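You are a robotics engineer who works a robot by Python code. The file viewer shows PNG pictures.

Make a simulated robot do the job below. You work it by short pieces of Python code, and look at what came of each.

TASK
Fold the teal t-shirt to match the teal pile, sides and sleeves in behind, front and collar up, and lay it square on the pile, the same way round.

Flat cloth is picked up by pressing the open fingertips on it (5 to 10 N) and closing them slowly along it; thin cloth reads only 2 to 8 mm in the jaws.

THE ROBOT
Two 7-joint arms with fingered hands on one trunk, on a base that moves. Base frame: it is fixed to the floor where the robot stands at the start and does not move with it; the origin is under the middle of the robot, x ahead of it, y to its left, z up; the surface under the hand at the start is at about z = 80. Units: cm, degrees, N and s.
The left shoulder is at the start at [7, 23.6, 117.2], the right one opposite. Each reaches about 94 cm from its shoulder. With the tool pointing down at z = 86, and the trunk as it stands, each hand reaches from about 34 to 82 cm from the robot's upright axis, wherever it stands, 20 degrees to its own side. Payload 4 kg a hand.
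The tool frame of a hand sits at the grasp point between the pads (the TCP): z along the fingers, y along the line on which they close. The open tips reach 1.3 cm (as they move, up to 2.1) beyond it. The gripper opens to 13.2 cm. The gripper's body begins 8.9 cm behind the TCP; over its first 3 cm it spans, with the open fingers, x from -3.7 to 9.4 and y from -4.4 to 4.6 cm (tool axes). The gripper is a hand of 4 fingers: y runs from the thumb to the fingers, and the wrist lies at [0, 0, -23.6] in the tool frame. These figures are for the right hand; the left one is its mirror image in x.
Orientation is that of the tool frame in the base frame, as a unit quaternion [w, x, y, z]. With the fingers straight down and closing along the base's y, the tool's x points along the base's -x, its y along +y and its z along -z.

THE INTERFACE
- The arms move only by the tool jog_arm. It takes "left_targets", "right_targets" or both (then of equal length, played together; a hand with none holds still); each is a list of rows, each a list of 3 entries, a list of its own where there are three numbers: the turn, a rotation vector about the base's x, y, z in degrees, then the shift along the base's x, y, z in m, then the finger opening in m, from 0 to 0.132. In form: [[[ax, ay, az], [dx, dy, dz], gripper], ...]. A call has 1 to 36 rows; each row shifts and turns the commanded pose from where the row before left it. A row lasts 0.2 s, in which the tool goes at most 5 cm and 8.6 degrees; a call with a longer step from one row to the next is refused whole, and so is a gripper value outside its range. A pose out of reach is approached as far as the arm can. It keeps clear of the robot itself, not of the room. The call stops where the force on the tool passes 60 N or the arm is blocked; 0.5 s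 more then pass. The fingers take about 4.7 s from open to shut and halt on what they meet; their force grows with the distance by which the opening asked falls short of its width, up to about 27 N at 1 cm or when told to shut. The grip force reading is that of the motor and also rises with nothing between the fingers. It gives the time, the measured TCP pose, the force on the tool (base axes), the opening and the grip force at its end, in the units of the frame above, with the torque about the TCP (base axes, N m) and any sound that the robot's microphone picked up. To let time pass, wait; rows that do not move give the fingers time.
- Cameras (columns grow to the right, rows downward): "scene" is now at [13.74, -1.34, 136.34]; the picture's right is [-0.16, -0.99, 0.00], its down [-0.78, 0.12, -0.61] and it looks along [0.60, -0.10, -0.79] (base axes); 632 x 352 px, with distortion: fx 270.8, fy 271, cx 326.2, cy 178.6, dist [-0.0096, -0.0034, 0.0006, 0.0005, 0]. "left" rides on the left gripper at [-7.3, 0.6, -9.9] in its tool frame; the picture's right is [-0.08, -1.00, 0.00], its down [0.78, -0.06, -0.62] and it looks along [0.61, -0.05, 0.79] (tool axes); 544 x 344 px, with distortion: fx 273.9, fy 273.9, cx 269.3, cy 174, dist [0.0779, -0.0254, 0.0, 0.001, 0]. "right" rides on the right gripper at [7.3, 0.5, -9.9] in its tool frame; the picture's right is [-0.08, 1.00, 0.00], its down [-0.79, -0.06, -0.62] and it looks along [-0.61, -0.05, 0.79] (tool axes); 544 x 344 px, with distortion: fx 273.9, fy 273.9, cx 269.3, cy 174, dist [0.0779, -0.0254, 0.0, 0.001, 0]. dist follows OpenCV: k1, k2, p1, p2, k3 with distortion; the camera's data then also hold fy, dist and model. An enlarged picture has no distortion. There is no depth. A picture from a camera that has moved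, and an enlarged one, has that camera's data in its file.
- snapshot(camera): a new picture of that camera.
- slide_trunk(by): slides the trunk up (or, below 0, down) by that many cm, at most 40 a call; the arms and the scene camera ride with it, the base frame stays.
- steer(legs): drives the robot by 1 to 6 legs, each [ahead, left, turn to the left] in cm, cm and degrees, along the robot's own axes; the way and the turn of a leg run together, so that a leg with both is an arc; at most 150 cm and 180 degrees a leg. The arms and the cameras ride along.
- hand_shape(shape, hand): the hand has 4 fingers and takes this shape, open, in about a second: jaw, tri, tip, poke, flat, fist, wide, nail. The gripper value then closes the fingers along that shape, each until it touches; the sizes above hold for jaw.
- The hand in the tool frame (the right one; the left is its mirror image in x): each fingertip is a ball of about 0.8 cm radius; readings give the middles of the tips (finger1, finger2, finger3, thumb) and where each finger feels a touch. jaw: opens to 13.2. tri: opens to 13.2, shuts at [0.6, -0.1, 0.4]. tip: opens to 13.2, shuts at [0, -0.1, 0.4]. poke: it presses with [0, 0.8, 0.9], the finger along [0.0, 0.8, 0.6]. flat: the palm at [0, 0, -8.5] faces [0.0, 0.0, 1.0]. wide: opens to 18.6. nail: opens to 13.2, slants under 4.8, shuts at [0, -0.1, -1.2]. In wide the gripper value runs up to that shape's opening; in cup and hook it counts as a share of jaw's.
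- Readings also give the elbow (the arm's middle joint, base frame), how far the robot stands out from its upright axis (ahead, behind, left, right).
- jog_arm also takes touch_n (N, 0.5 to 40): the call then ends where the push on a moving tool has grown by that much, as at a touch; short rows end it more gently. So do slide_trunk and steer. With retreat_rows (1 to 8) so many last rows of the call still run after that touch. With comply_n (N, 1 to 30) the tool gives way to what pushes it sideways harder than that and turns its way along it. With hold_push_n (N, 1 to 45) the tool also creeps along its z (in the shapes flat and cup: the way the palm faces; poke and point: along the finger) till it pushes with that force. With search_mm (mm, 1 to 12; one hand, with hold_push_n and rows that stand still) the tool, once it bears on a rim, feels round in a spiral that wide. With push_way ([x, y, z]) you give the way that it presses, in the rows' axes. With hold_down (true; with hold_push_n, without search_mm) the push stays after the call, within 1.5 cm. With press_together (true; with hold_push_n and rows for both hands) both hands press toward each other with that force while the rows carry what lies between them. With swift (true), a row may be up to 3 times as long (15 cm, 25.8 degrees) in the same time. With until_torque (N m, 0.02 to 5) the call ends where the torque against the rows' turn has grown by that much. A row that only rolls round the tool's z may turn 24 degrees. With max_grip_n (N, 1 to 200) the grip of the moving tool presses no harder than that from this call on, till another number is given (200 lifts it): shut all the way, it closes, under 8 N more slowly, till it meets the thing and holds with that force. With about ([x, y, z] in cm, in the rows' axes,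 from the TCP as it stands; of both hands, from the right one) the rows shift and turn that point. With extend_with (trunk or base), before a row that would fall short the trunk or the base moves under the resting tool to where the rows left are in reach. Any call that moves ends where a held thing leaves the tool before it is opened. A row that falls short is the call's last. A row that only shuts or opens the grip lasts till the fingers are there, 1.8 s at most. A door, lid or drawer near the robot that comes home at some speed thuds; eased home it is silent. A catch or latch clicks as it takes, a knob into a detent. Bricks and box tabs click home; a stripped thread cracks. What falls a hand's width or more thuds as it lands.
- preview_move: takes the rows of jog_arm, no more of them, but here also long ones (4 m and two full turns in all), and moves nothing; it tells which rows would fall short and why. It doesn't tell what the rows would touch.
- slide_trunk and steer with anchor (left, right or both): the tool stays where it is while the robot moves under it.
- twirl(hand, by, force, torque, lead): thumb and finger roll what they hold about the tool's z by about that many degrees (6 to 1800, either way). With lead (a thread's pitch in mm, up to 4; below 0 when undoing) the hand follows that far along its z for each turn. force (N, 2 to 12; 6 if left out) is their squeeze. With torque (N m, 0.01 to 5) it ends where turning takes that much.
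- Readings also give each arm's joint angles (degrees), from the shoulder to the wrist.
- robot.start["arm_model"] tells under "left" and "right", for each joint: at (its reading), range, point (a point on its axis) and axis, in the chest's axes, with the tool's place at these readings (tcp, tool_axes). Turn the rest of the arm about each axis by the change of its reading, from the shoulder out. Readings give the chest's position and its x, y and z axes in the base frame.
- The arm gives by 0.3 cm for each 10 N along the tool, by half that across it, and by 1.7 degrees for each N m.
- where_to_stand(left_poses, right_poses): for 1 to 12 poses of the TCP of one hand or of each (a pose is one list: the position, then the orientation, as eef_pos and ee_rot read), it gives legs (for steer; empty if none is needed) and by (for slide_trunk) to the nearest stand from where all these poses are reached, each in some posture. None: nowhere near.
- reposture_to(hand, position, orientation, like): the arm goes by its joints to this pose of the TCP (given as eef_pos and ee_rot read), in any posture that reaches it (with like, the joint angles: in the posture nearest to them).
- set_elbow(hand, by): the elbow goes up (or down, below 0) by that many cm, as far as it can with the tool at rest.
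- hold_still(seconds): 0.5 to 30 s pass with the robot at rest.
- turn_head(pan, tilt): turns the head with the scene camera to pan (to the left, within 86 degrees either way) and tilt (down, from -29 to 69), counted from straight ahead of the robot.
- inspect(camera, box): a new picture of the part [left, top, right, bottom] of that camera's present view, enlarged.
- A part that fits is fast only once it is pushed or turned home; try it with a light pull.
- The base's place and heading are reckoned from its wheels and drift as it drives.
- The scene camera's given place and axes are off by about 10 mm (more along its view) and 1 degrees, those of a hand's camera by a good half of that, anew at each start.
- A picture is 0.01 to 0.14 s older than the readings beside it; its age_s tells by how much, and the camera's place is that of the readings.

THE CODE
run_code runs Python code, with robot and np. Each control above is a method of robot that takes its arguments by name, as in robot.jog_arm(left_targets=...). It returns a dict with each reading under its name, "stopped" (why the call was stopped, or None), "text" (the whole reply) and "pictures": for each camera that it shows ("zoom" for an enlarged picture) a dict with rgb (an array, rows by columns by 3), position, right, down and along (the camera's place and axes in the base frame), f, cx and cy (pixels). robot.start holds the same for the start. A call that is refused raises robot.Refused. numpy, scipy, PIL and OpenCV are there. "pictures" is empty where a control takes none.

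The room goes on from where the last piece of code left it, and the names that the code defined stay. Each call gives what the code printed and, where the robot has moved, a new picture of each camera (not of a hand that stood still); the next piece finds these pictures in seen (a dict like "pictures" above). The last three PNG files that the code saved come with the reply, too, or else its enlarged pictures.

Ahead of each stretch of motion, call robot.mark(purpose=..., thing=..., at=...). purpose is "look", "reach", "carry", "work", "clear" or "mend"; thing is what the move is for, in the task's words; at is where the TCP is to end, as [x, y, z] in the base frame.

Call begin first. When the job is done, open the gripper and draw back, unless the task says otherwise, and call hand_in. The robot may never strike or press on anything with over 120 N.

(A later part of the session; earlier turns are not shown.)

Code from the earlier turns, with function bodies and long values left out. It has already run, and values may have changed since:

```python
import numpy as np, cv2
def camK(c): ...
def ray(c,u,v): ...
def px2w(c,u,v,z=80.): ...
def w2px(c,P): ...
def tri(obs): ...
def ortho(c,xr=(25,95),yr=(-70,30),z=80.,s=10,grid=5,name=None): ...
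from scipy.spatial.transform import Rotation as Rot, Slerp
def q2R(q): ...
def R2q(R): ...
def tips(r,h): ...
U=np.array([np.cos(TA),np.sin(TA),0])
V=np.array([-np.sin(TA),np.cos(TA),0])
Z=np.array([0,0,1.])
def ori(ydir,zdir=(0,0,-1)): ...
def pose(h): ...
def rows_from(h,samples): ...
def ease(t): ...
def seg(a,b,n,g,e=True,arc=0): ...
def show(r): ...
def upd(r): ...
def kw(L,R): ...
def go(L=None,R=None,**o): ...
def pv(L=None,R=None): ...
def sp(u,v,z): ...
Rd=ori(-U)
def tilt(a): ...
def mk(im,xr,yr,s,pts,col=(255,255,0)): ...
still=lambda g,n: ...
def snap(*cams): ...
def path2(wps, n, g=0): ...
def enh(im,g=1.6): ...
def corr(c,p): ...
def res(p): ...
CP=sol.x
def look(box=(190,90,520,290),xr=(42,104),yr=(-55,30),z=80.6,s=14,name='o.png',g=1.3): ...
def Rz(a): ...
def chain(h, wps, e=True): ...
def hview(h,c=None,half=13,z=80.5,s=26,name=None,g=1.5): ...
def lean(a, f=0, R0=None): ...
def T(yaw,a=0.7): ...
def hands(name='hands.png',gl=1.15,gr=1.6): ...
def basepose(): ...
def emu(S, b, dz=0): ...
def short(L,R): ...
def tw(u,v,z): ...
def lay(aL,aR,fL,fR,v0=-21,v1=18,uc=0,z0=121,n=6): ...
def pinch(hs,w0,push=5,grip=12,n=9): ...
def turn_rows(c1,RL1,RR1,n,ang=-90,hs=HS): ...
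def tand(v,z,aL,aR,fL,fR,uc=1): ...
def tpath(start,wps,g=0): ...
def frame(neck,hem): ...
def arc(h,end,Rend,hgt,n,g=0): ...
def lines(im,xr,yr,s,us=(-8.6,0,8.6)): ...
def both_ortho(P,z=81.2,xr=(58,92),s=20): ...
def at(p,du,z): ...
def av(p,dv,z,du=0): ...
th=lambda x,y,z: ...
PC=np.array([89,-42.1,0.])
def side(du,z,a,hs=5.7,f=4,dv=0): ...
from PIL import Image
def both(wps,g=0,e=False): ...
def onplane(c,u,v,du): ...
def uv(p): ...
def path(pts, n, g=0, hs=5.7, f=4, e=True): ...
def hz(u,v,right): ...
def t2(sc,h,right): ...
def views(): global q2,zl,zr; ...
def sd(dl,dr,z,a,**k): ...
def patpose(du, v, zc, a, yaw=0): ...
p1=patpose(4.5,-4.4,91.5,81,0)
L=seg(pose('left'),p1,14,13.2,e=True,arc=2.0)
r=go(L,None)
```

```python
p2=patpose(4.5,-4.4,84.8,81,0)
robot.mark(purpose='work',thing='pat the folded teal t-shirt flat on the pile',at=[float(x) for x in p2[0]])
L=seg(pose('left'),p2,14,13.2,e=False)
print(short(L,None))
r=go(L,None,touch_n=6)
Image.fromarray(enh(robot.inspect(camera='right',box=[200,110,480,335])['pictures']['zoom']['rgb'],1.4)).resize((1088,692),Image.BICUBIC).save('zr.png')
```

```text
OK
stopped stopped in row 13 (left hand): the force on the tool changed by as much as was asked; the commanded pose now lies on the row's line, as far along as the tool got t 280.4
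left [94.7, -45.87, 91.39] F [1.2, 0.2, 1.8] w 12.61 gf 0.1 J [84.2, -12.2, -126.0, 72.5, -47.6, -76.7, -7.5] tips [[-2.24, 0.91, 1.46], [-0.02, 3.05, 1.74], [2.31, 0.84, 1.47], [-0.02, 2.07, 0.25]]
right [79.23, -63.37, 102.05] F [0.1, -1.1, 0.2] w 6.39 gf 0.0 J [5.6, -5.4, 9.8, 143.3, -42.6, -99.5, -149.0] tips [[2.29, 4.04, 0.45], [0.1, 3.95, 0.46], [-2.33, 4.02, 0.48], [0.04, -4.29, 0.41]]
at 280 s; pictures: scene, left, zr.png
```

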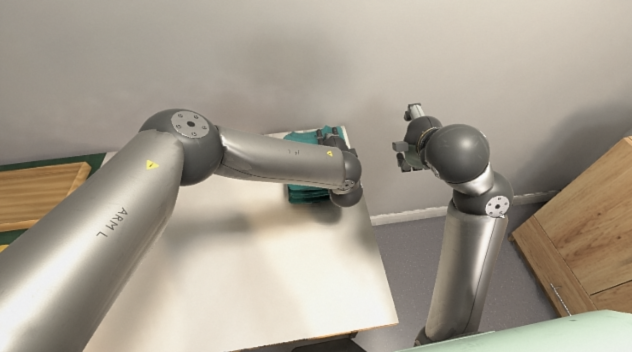

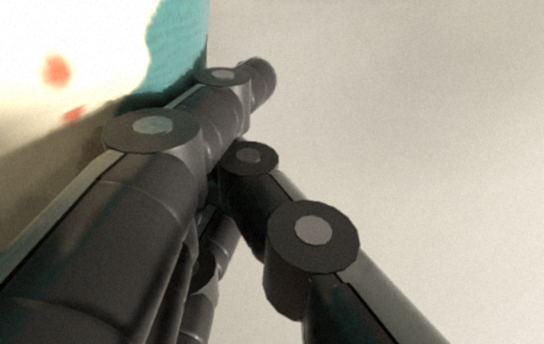

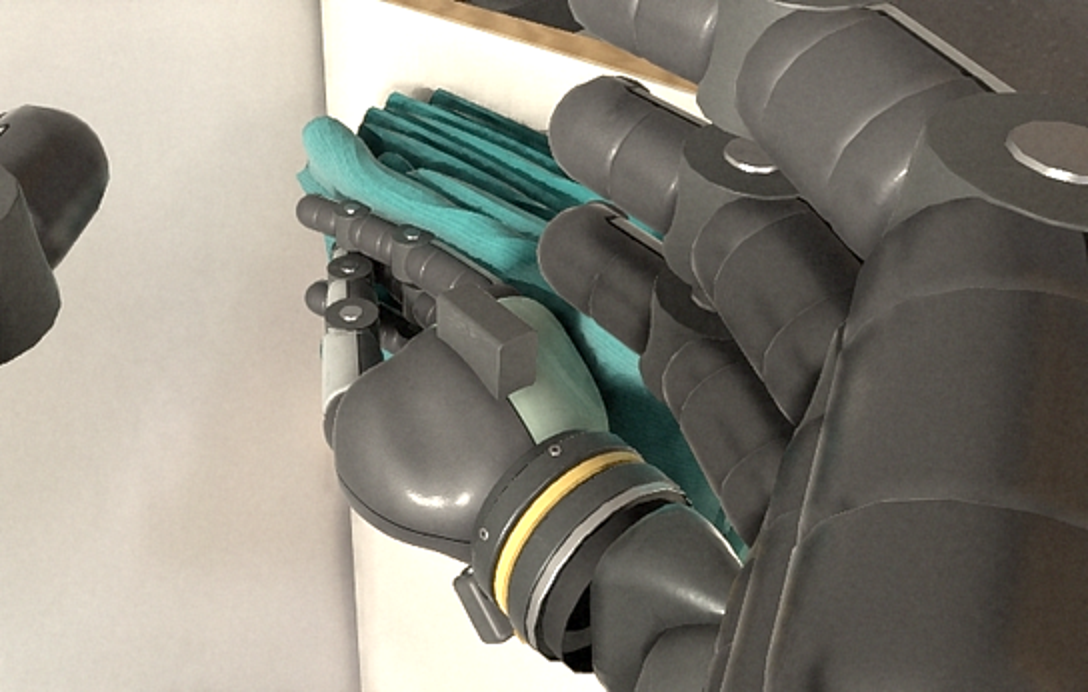

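```python
pa=patpose(4.5,-4.0,90.5,81,0);pb=patpose(3.2,0,92.2,81,0);pc=patpose(2,4.8,91.2,81,0)
L=chain('left',[(*pa,13.2,3),(*pb,13.2,2),(*pc,13.2,3)],e=False)
print(short(L,None))
r=go(L,None)
zr=robot.inspect(camera='right',box=[220,130,460,335])['pictures']['zoom']
Image.fromarray(enh(zr['rgb'],1.4)).resize((1088,692),Image.BICUBIC).save('zr.png')
q=corr(robot.inspect(camera='scene',box=[255,115,380,212])['pictures']['zoom'],CP)
Image.fromarray(enh(q['rgb'],1.2)).resize((1264,702),Image.BICUBIC).save('z.png')
```

```text
OK
stopped None t 282.9
left [91.3, -36.99, 96.13] F [1.7, 0.5, 0.6] w 12.61 gf 0.1 J [88.0, 5.9, -118.6, 96.1, -57.1, -86.2, -4.5] tips [[-2.24, 0.91, 1.46], [-0.01, 3.1, 1.72], [2.31, 0.84, 1.47], [-0.05, 1.81, -0.09]]
right [79.24, -63.35, 102.05] F [0.2, -1.0, 0.0] w 6.39 gf 0.0 J [5.6, -5.4, 9.8, 143.4, -42.6, -99.5, -149.0] tips [[2.29, 4.04, 0.45], [0.1, 3.95, 0.46], [-2.33, 4.02, 0.48], [0.04, -4.29, 0.41]]
at 283 s; pictures: scene, left, zr.png, z.png
```

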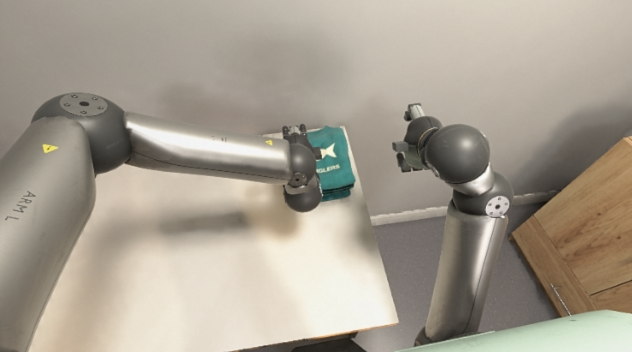

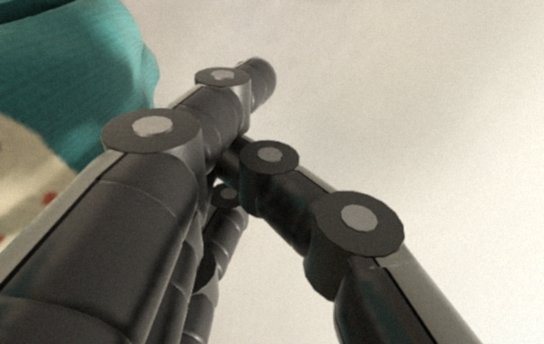

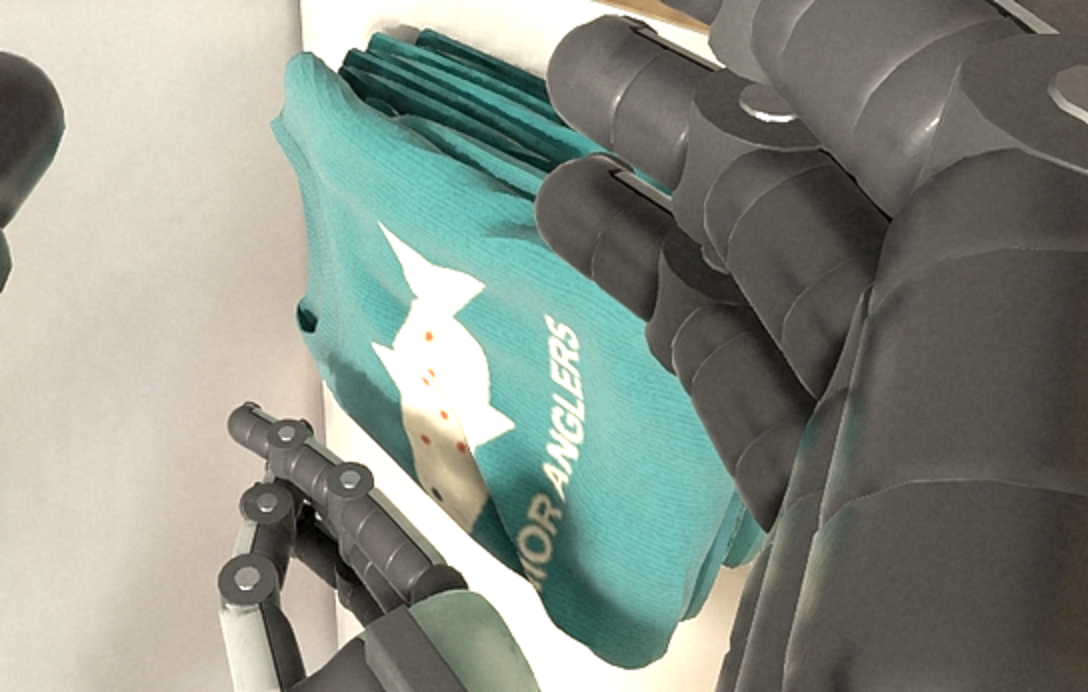

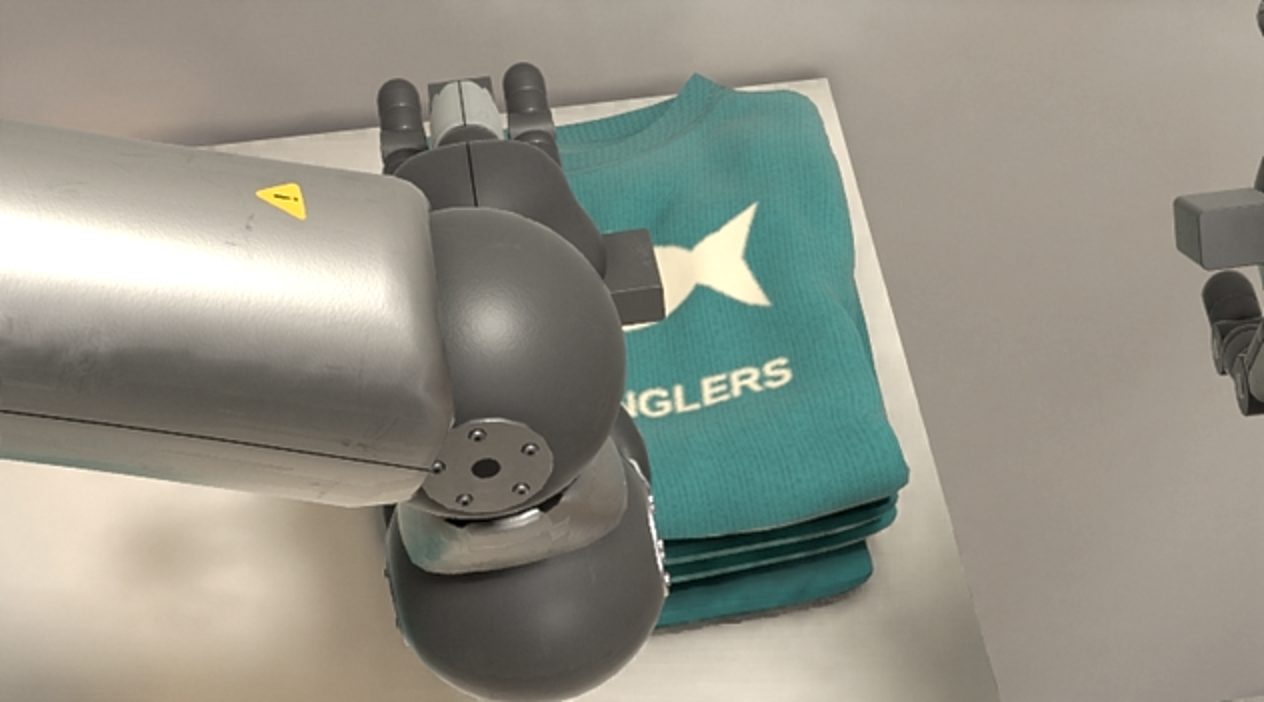

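```python
pd=patpose(2,4.8,88.6,85,0);pe=patpose(2,4.8,85.2,85,0)
robot.mark(purpose='work',thing='pat the folded teal t-shirt flat on the pile',at=[float(x) for x in pe[0]])
L=chain('left',[(*pd,13.2,4),(*pe,13.2,8)],e=False)
s_=short(L,None);print(s_)
if s_=='OK':
    r=go(L,None,touch_n=6)
    Image.fromarray(enh(robot.inspect(camera='right',box=[220,130,460,335])['pictures']['zoom']['rgb'],1.4)).resize((1088,692),Image.BICUBIC).save('zr.png')
```

```text
OK
stopped stopped in row 11 (left hand): the force on the tool changed by as much as was asked; the commanded pose now lies on the row's line, as far along as the tool got t 285.9
left [90.87, -37.1, 91.44] F [1.3, 0.2, 2.6] w 0.0 gf 0.1 J [85.3, -0.3, -128.8, 89.4, -51.1, -89.5, 0.0] tips [[-2.24, 0.91, 1.46], [0.02, 3.2, 1.75], [2.31, 0.84, 1.47], [-0.02, 2.16, 0.12]]
right [79.24, -63.33, 102.05] F [0.2, -0.9, 0.1] w 6.39 gf 0.1 J [5.6, -5.4, 9.8, 143.3, -42.6, -99.5, -149.0] tips [[2.29, 4.04, 0.45], [0.1, 3.95, 0.46], [-2.33, 4.02, 0.48], [0.04, -4.29, 0.41]]
at 286 s; pictures: scene, left, zr.png
```

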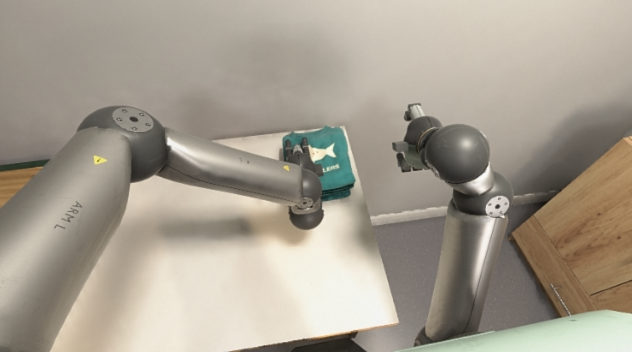

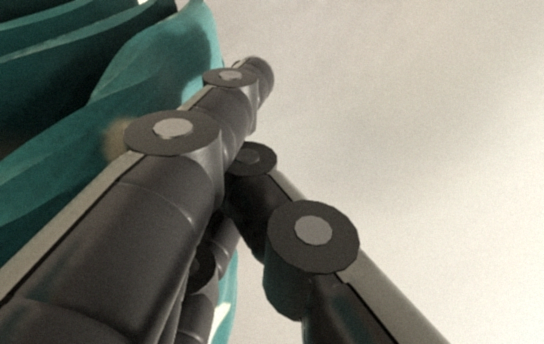

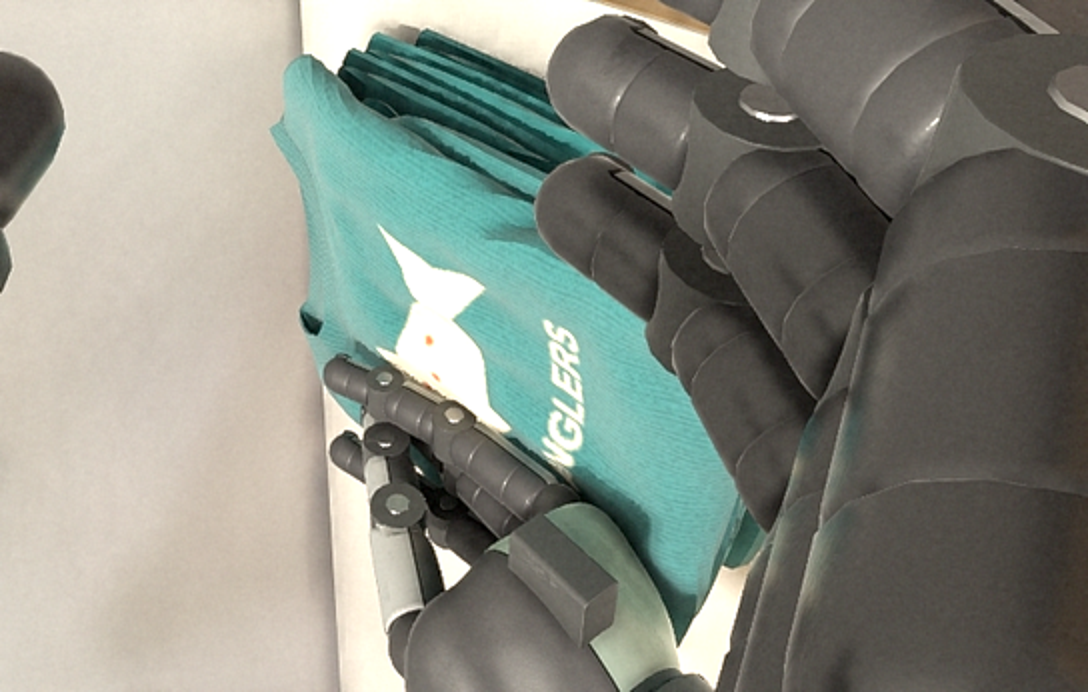

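```python
p0,R0=pose('left')
A=side(-14,104,40,hs=22,f=0)[0]
L=chain('left',[(p0+Z*1.5,R0,13.2,1),(p0+Z*4.5+V*0.5,R0,13.2,2)],e=False)
L+=seg((L[-1][0],L[-1][1]),A,12,13.2,e=True,arc=1.5)
s_=short(L,None);print(s_)
robot.mark(purpose='clear',thing='folded teal t-shirt on the pile',at=[float(x) for x in A[0]])
if s_=='OK':
    r=go(L,None)
    r=upd(robot.hand_shape(shape='jaw',hand='left'));show(r)
    zl=robot.inspect(camera='left',box=[170,100,410,275])['pictures']['zoom']
    zr=robot.inspect(camera='right',box=[220,130,460,335])['pictures']['zoom']
    Image.fromarray(enh(zl['rgb'],0.9)).resize((1088,692),Image.BICUBIC).save('zl.png')
    Image.fromarray(enh(zr['rgb'],1.4)).resize((1088,692),Image.BICUBIC).save('zr.png')
    q=corr(robot.inspect(camera='scene',box=[255,115,380,212])['pictures']['zoom'],CP)
    Image.fromarray(enh(q['rgb'],1.2)).resize((1264,702),Image.BICUBIC).save('z.png')
```

```text
left: row 15 (row 15: joint 4, 6 at its end; short by 0.8 cm and 1.0 degrees
at 286 s; pictures: scene, left
```

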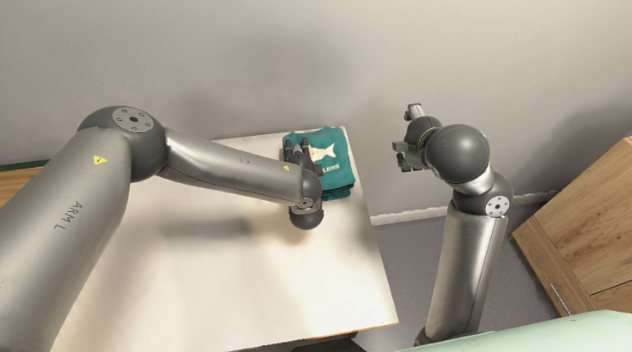

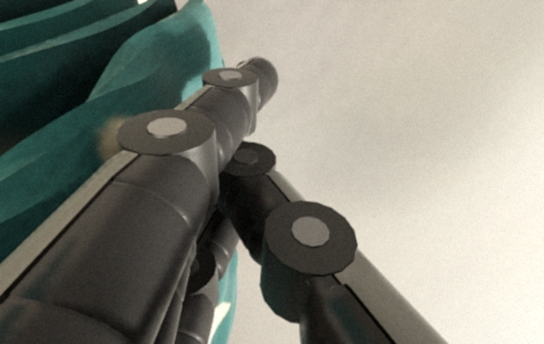

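```python
p0,R0=pose('left');ok=None
for du,z,a,hs in [(-12,104,30,22),(-9,105,32,23),(-6,105,35,24),(-12,105,22,22)]:
    A=side(du,z,a,hs=hs,f=0)[0]
    L=chain('left',[(p0+Z*1.5,R0,13.2,1),(p0+Z*4.5+V*0.5,R0,13.2,2)],e=False)
    L+=seg((L[-1][0],L[-1][1]),A,14,13.2,e=True,arc=1.5)
    s_=short(L,None);print(du,z,a,hs,s_)
    if s_=='OK': ok=L;break
if ok:
    robot.mark(purpose='clear',thing='folded teal t-shirt on the pile',at=[float(x) for x in A[0]])
    r=go(ok,None)
    r=upd(robot.hand_shape(shape='jaw',hand='left'));show(r)
    zl=robot.inspect(camera='left',box=[150,100,390,275])['pictures']['zoom']
    zr=robot.inspect(camera='right',box=[220,130,460,335])['pictures']['zoom']
    Image.fromarray(enh(zl['rgb'],0.9)).resize((1088,692),Image.BICUBIC).save('zl.png')
    Image.fromarray(enh(zr['rgb'],1.4)).resize((1088,692),Image.BICUBIC).save('zr.png')
    q=corr(robot.inspect(camera='scene',box=[255,115,380,212])['pictures']['zoom'],CP)
    Image.fromarray(enh(q['rgb'],1.2)).resize((1264,702),Image.BICUBIC).save('z.png')
```

```text
-12 104 30 22 left: row 15, 16, 17 (row 15: joint 6 at its end; short by 1.2 cm and 3.0 degrees
-9 105 32 23 left: row 15, 16, 17 (row 15: joint 6 at its end; short by 0.4 cm and 1.0 degrees
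-6 105 35 24 left: row 17 (row 17: joint 6 at its end; short by 0.8 cm and 2.0 degrees
-12 105 22 22 left: row 14, 15, 16, 17 (row 14: joint 6 at its end; short by 1.6 cm and 5.0 degrees
at 286 s; pictures: scene
```

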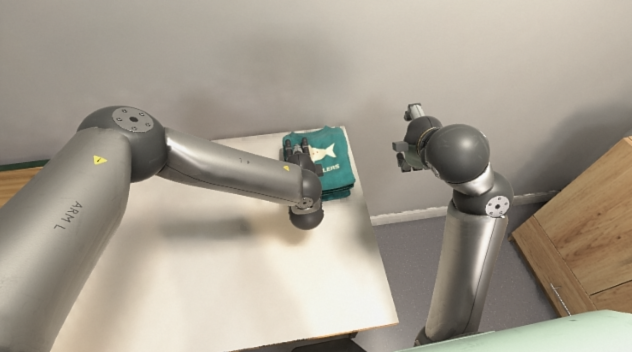

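```python
p0,R0=pose('left');ok=None
def lp(du,v,z,a,yaw=0): return PC+U*du+V*v+Z*z,Rz(yaw)*Rot.from_rotvec(-V*np.radians(a))*Rd
cands=[[(lp(1,5.5,99,68),3),(lp(-1,8,103,48),4),(lp(-6,15,105,32),4),(lp(-10,21,105,26),4)],
       [(lp(2,5.5,99,66),3),(lp(2,8,103,44),4),(lp(-3,15,105,28),4),(lp(-8,21,105,24),4)],
       [(lp(1,7,99,72),3),(lp(-2,13,103,62,-8),3),(lp(-6,21,105,52,-15),5)]]
for c in cands:
    L=chain('left',[(p0+Z*1.5,R0,13.2,1),(p0+Z*4.0,R0,13.2,1)]+[(*w,13.2,n) for w,n in c],e=False)
    s_=short(L,None);print(s_)
    if s_=='OK' and ok is None: ok=L
```

```text
OK
OK
OK
at 286 s; pictures: scene
```

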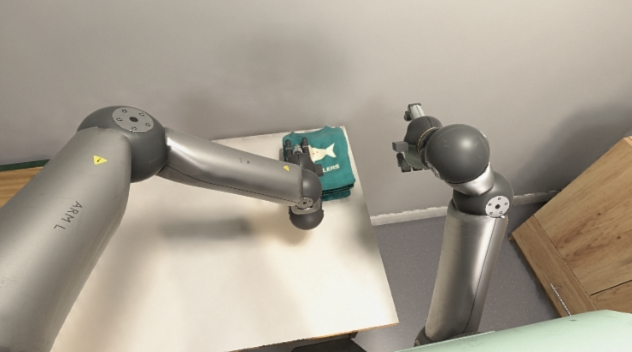

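```python
robot.mark(purpose='clear',thing='folded teal t-shirt on the pile',at=[float(x) for x in ok[-1][0]])
r=go(ok,None)
r=upd(robot.hand_shape(shape='jaw',hand='left'));show(r);print(r['left_elbow'])
zl=robot.inspect(camera='left',box=[130,100,370,275])['pictures']['zoom']
zr=robot.inspect(camera='right',box=[220,130,460,335])['pictures']['zoom']
Image.fromarray(enh(zl['rgb'],0.9)).resize((1088,692),Image.BICUBIC).save('zl.png')
Image.fromarray(enh(zr['rgb'],1.4)).resize((1088,692),Image.BICUBIC).save('zr.png')
q=corr(robot.inspect(camera='scene',box=[255,115,380,212])['pictures']['zoom'],CP)
Image.fromarray(enh(q['rgb'],1.2)).resize((1264,702),Image.BICUBIC).save('z.png')
```

```text
stopped None t 291.1
left [76.84, -22.28, 105.06] F [1.2, 0.3, -0.5] w 12.61 gf 0.0 J [124.1, 35.9, -112.5, 123.5, -71.6, -4.3, -4.0] tips [[-2.24, 0.91, 1.46], [0.05, 3.13, 1.59], [2.31, 0.84, 1.47], [-0.05, 2.09, -0.39]]
right [79.26, -63.26, 102.09] F [0.0, -0.9, 0.1] w 6.39 gf 0.1 J [5.5, -5.3, 9.8, 143.3, -42.8, -99.3, -148.7] tips [[2.29, 4.04, 0.45], [0.1, 3.95, 0.46], [-2.33, 4.02, 0.48], [0.04, -4.29, 0.41]]
stopped None t 292.1
left [76.82, -22.27, 105.05] F [1.2, 0.4, -0.5] w 13.19 gf 0.0 J [124.1, 35.9, -112.5, 123.6, -71.6, -4.3, -4.0] tips [[-2.23, 7.16, 0.58], [-0.02, 7.71, 0.48], [2.32, 7.14, 0.62], [0.05, -7.09, 0.58]]
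right [79.24, -63.25, 102.1] F [0.1, -0.9, 0.0] w 6.39 gf 0.1 J [5.5, -5.3, 9.8, 143.3, -42.8, -99.3, -148.7] tips [[2.29, 4.04, 0.45], [0.1, 3.95, 0.46], [-2.33, 4.02, 0.48], [0.04, -4.29, 0.41]]
[52.61, 1.69, 139.91]
at 292 s; pictures: scene, left, zl.png, zr.png, z.png
```

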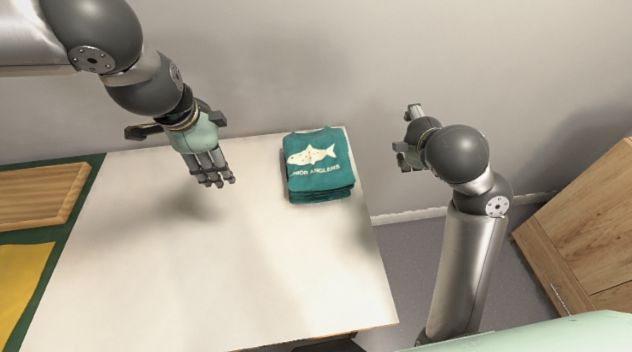

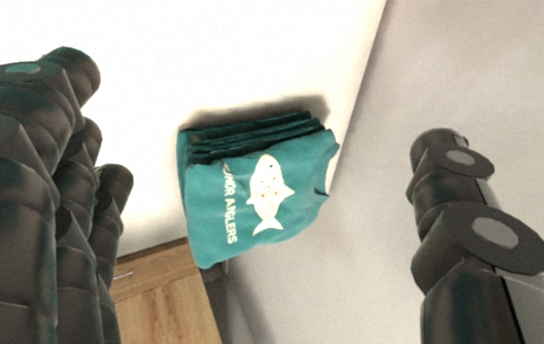

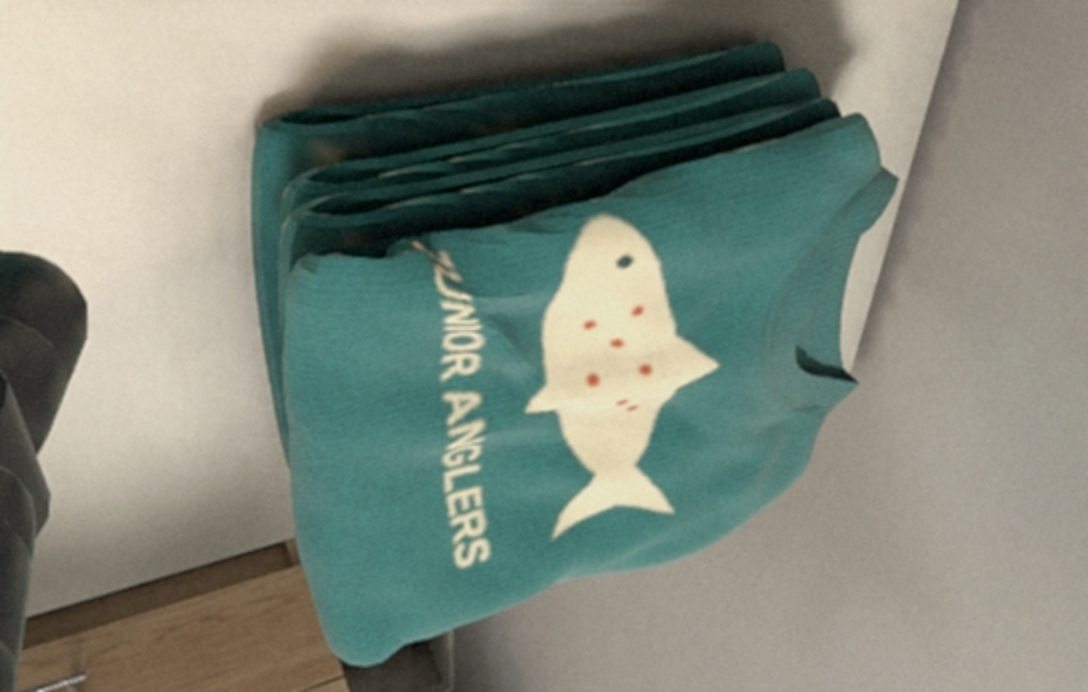

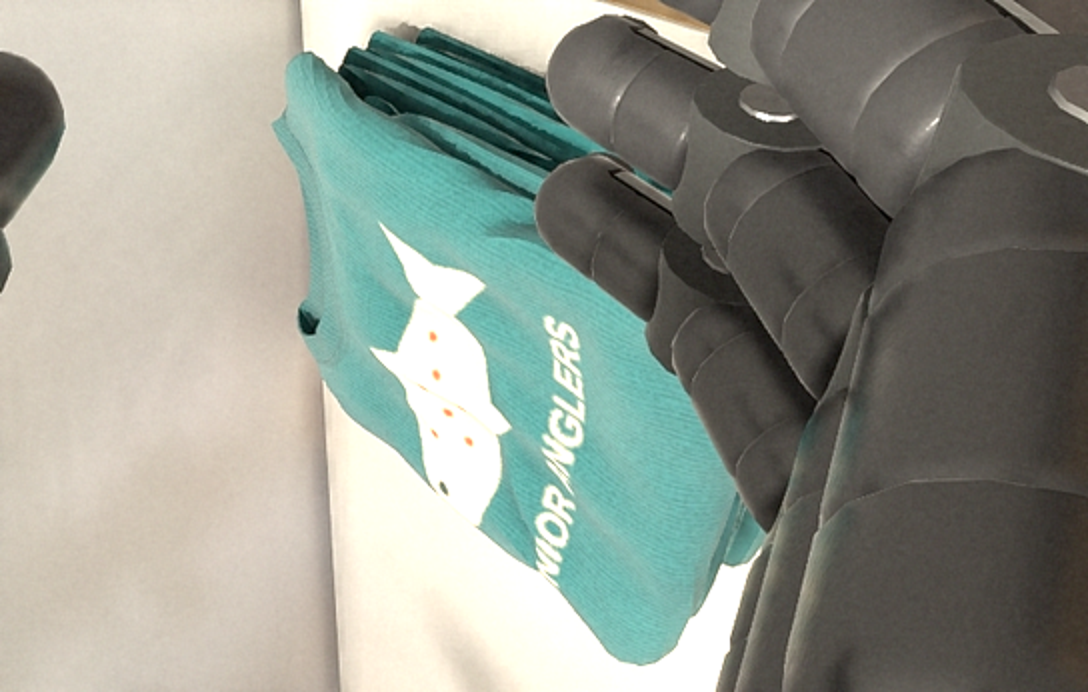

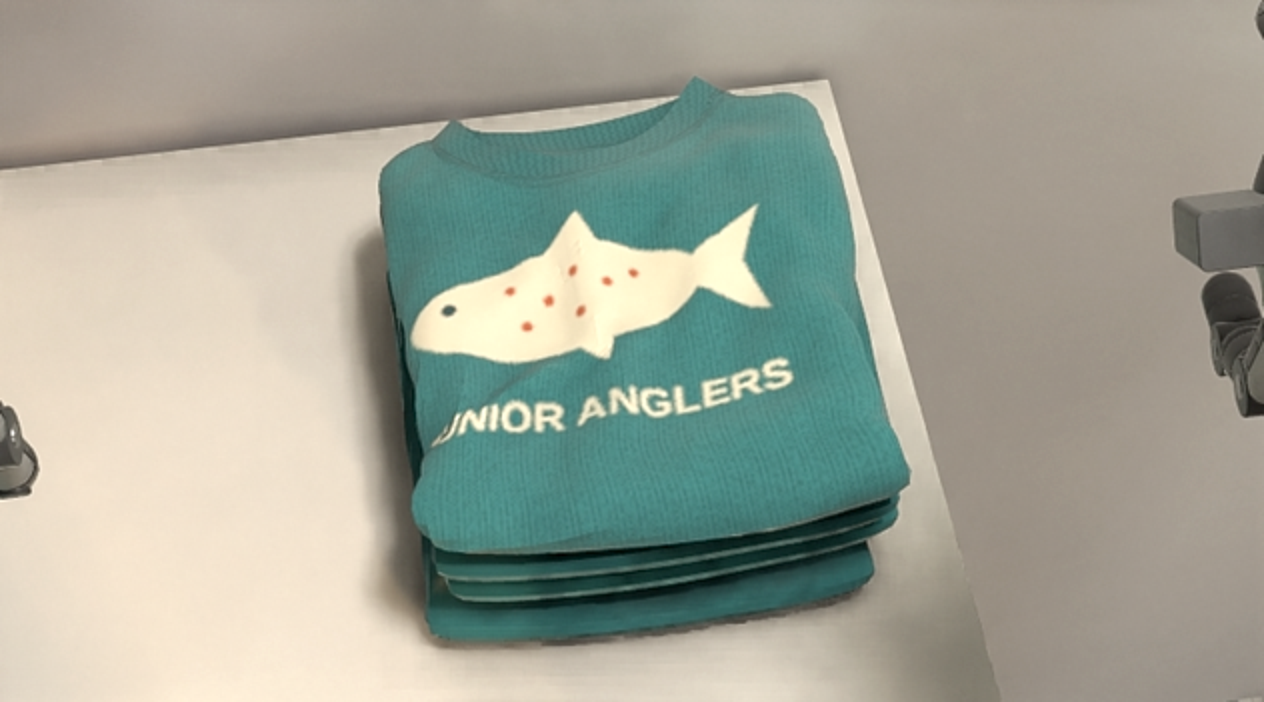

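```python
pts=dict(eye=((448,311),(625,261)),topfin=((576,210),(719,365)),botfin=((608,358),(524,412)),tailup=((758,203),(674,513)),taillo=((771,308),(552,540)),
dot=((581,310),(593,380)),S=((790,374),(472,564)),O=((518,420),(460,345)),neckL=((455,121),(898,178)),neckR=((695,77),(858,381)),
nearL=((425,538),(298,262)),nearR=((909,480),(352,664)),shL=((383,168),(862,116)),pile_nearL=((438,572),(298,213)),pile_botL=((432,632),(262,124)))
for k,(a,b) in pts.items():
    P_,e=tri([(q,a[0]/2,a[1]/2),(zl,b[0]/2,b[1]/2)]);print(k,uv(P_),np.round(e,2))
for k,(u,v),z in [('shR',(808,98),86.5),('nearMid',(670,541),86.8),('pileNearMid',(670,568),84.9),('Redge',(856,260),87),('Ledge',(398,300),86.5)]: print(k,uv(px2w(q,u/2,v/2,z)))
q3=look(box=(255,115,380,212),xr=(72,108),yr=(-58,-26),z=87,s=24,name='o.png',g=1.2)
s=robot.snapshot(camera='scene');Image.fromarray(s['pictures']['scene']['rgb']).resize((1264,704),Image.BICUBIC).save('sc.png')
```

```text
eye [-0.39  6.95 88.53] [0.08 0.08]
topfin [ 3.69  1.49 89.05] [0.01 0.01]
botfin [-3.81  1.27 88.57] [0.1 0.1]
tailup [ 2.28 -5.53 89.68] [0.03 0.03]
taillo [-2.95 -5.07 89.38] [0.03 0.03]
dot [-1.23  1.95 88.58] [0.07 0.07]
S [-6.1  -5.19 89.2 ] [0.01 0.01]
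O [-6.04  4.9  88.38] [0.1 0.1]
neckL [13.21  5.78 85.84] [0.03 0.03]
neckR [13.5  -4.82 86.52] [0.06 0.06]
nearL [-10.49   8.8   87.75] [0.3 0.3]
nearR [-11.13  -8.56  89.1 ] [0.33 0.33]
shL [10.61  9.06 85.92] [0.07 0.07]
pile_nearL [-9.92  8.59 84.9 ] [0.21 0.21]
pile_botL [-9.92  9.38 80.8 ] [0.36 0.36]
shR [11.26 -9.41 86.5 ]
nearMid [-1.108e+01  7.000e-02  8.680e+01]
pileNearMid [-10.95   0.09  84.9 ]
Redge [ 1.07 -9.32 87.  ]
Ledge [ 2.49  8.91 86.5 ]
at 292 s; pictures: o.png, sc.png
```

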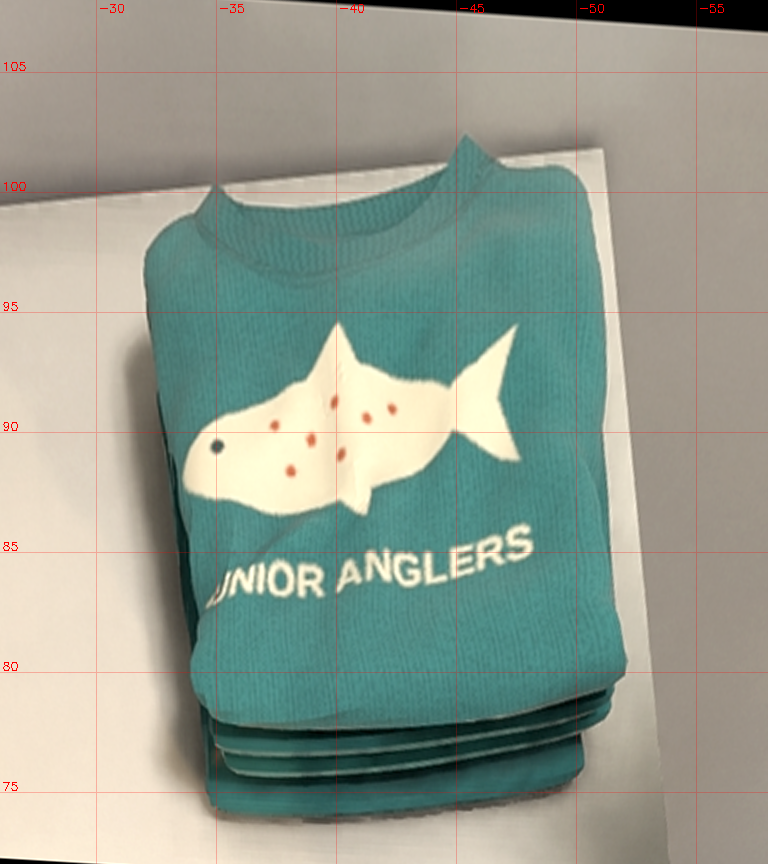

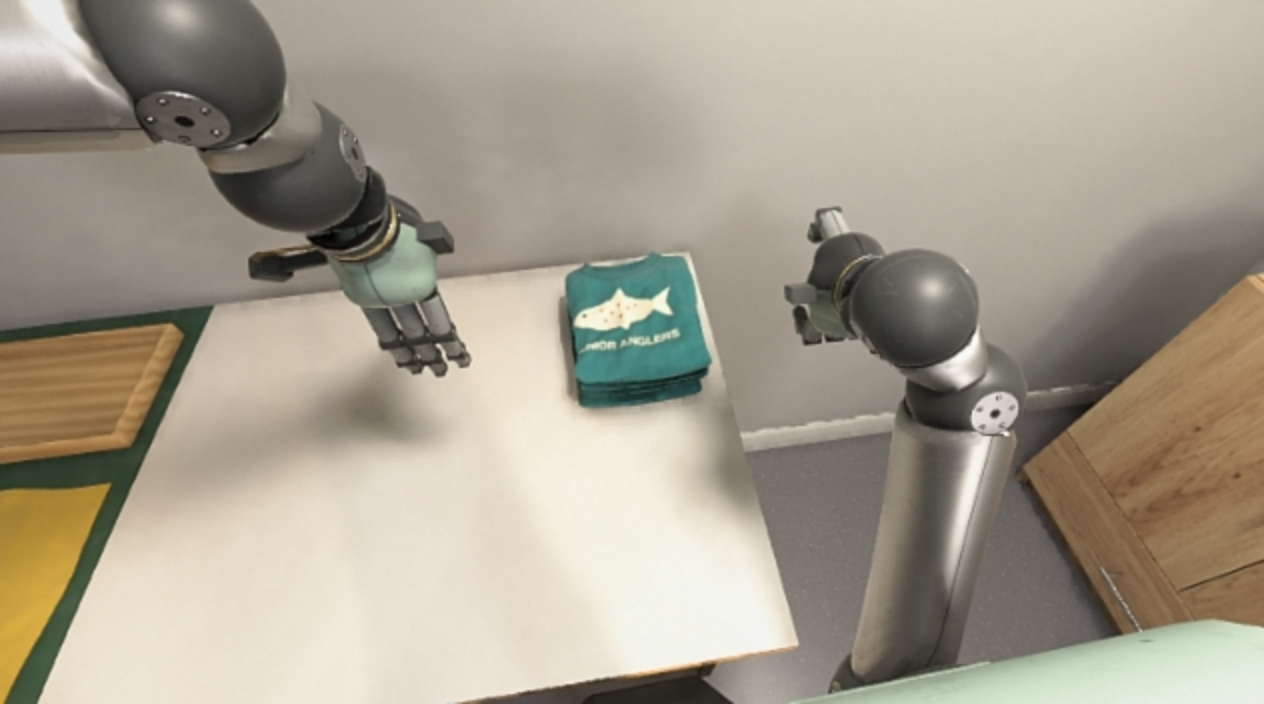

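Request:
hand_in()

```text
Handed in.
```

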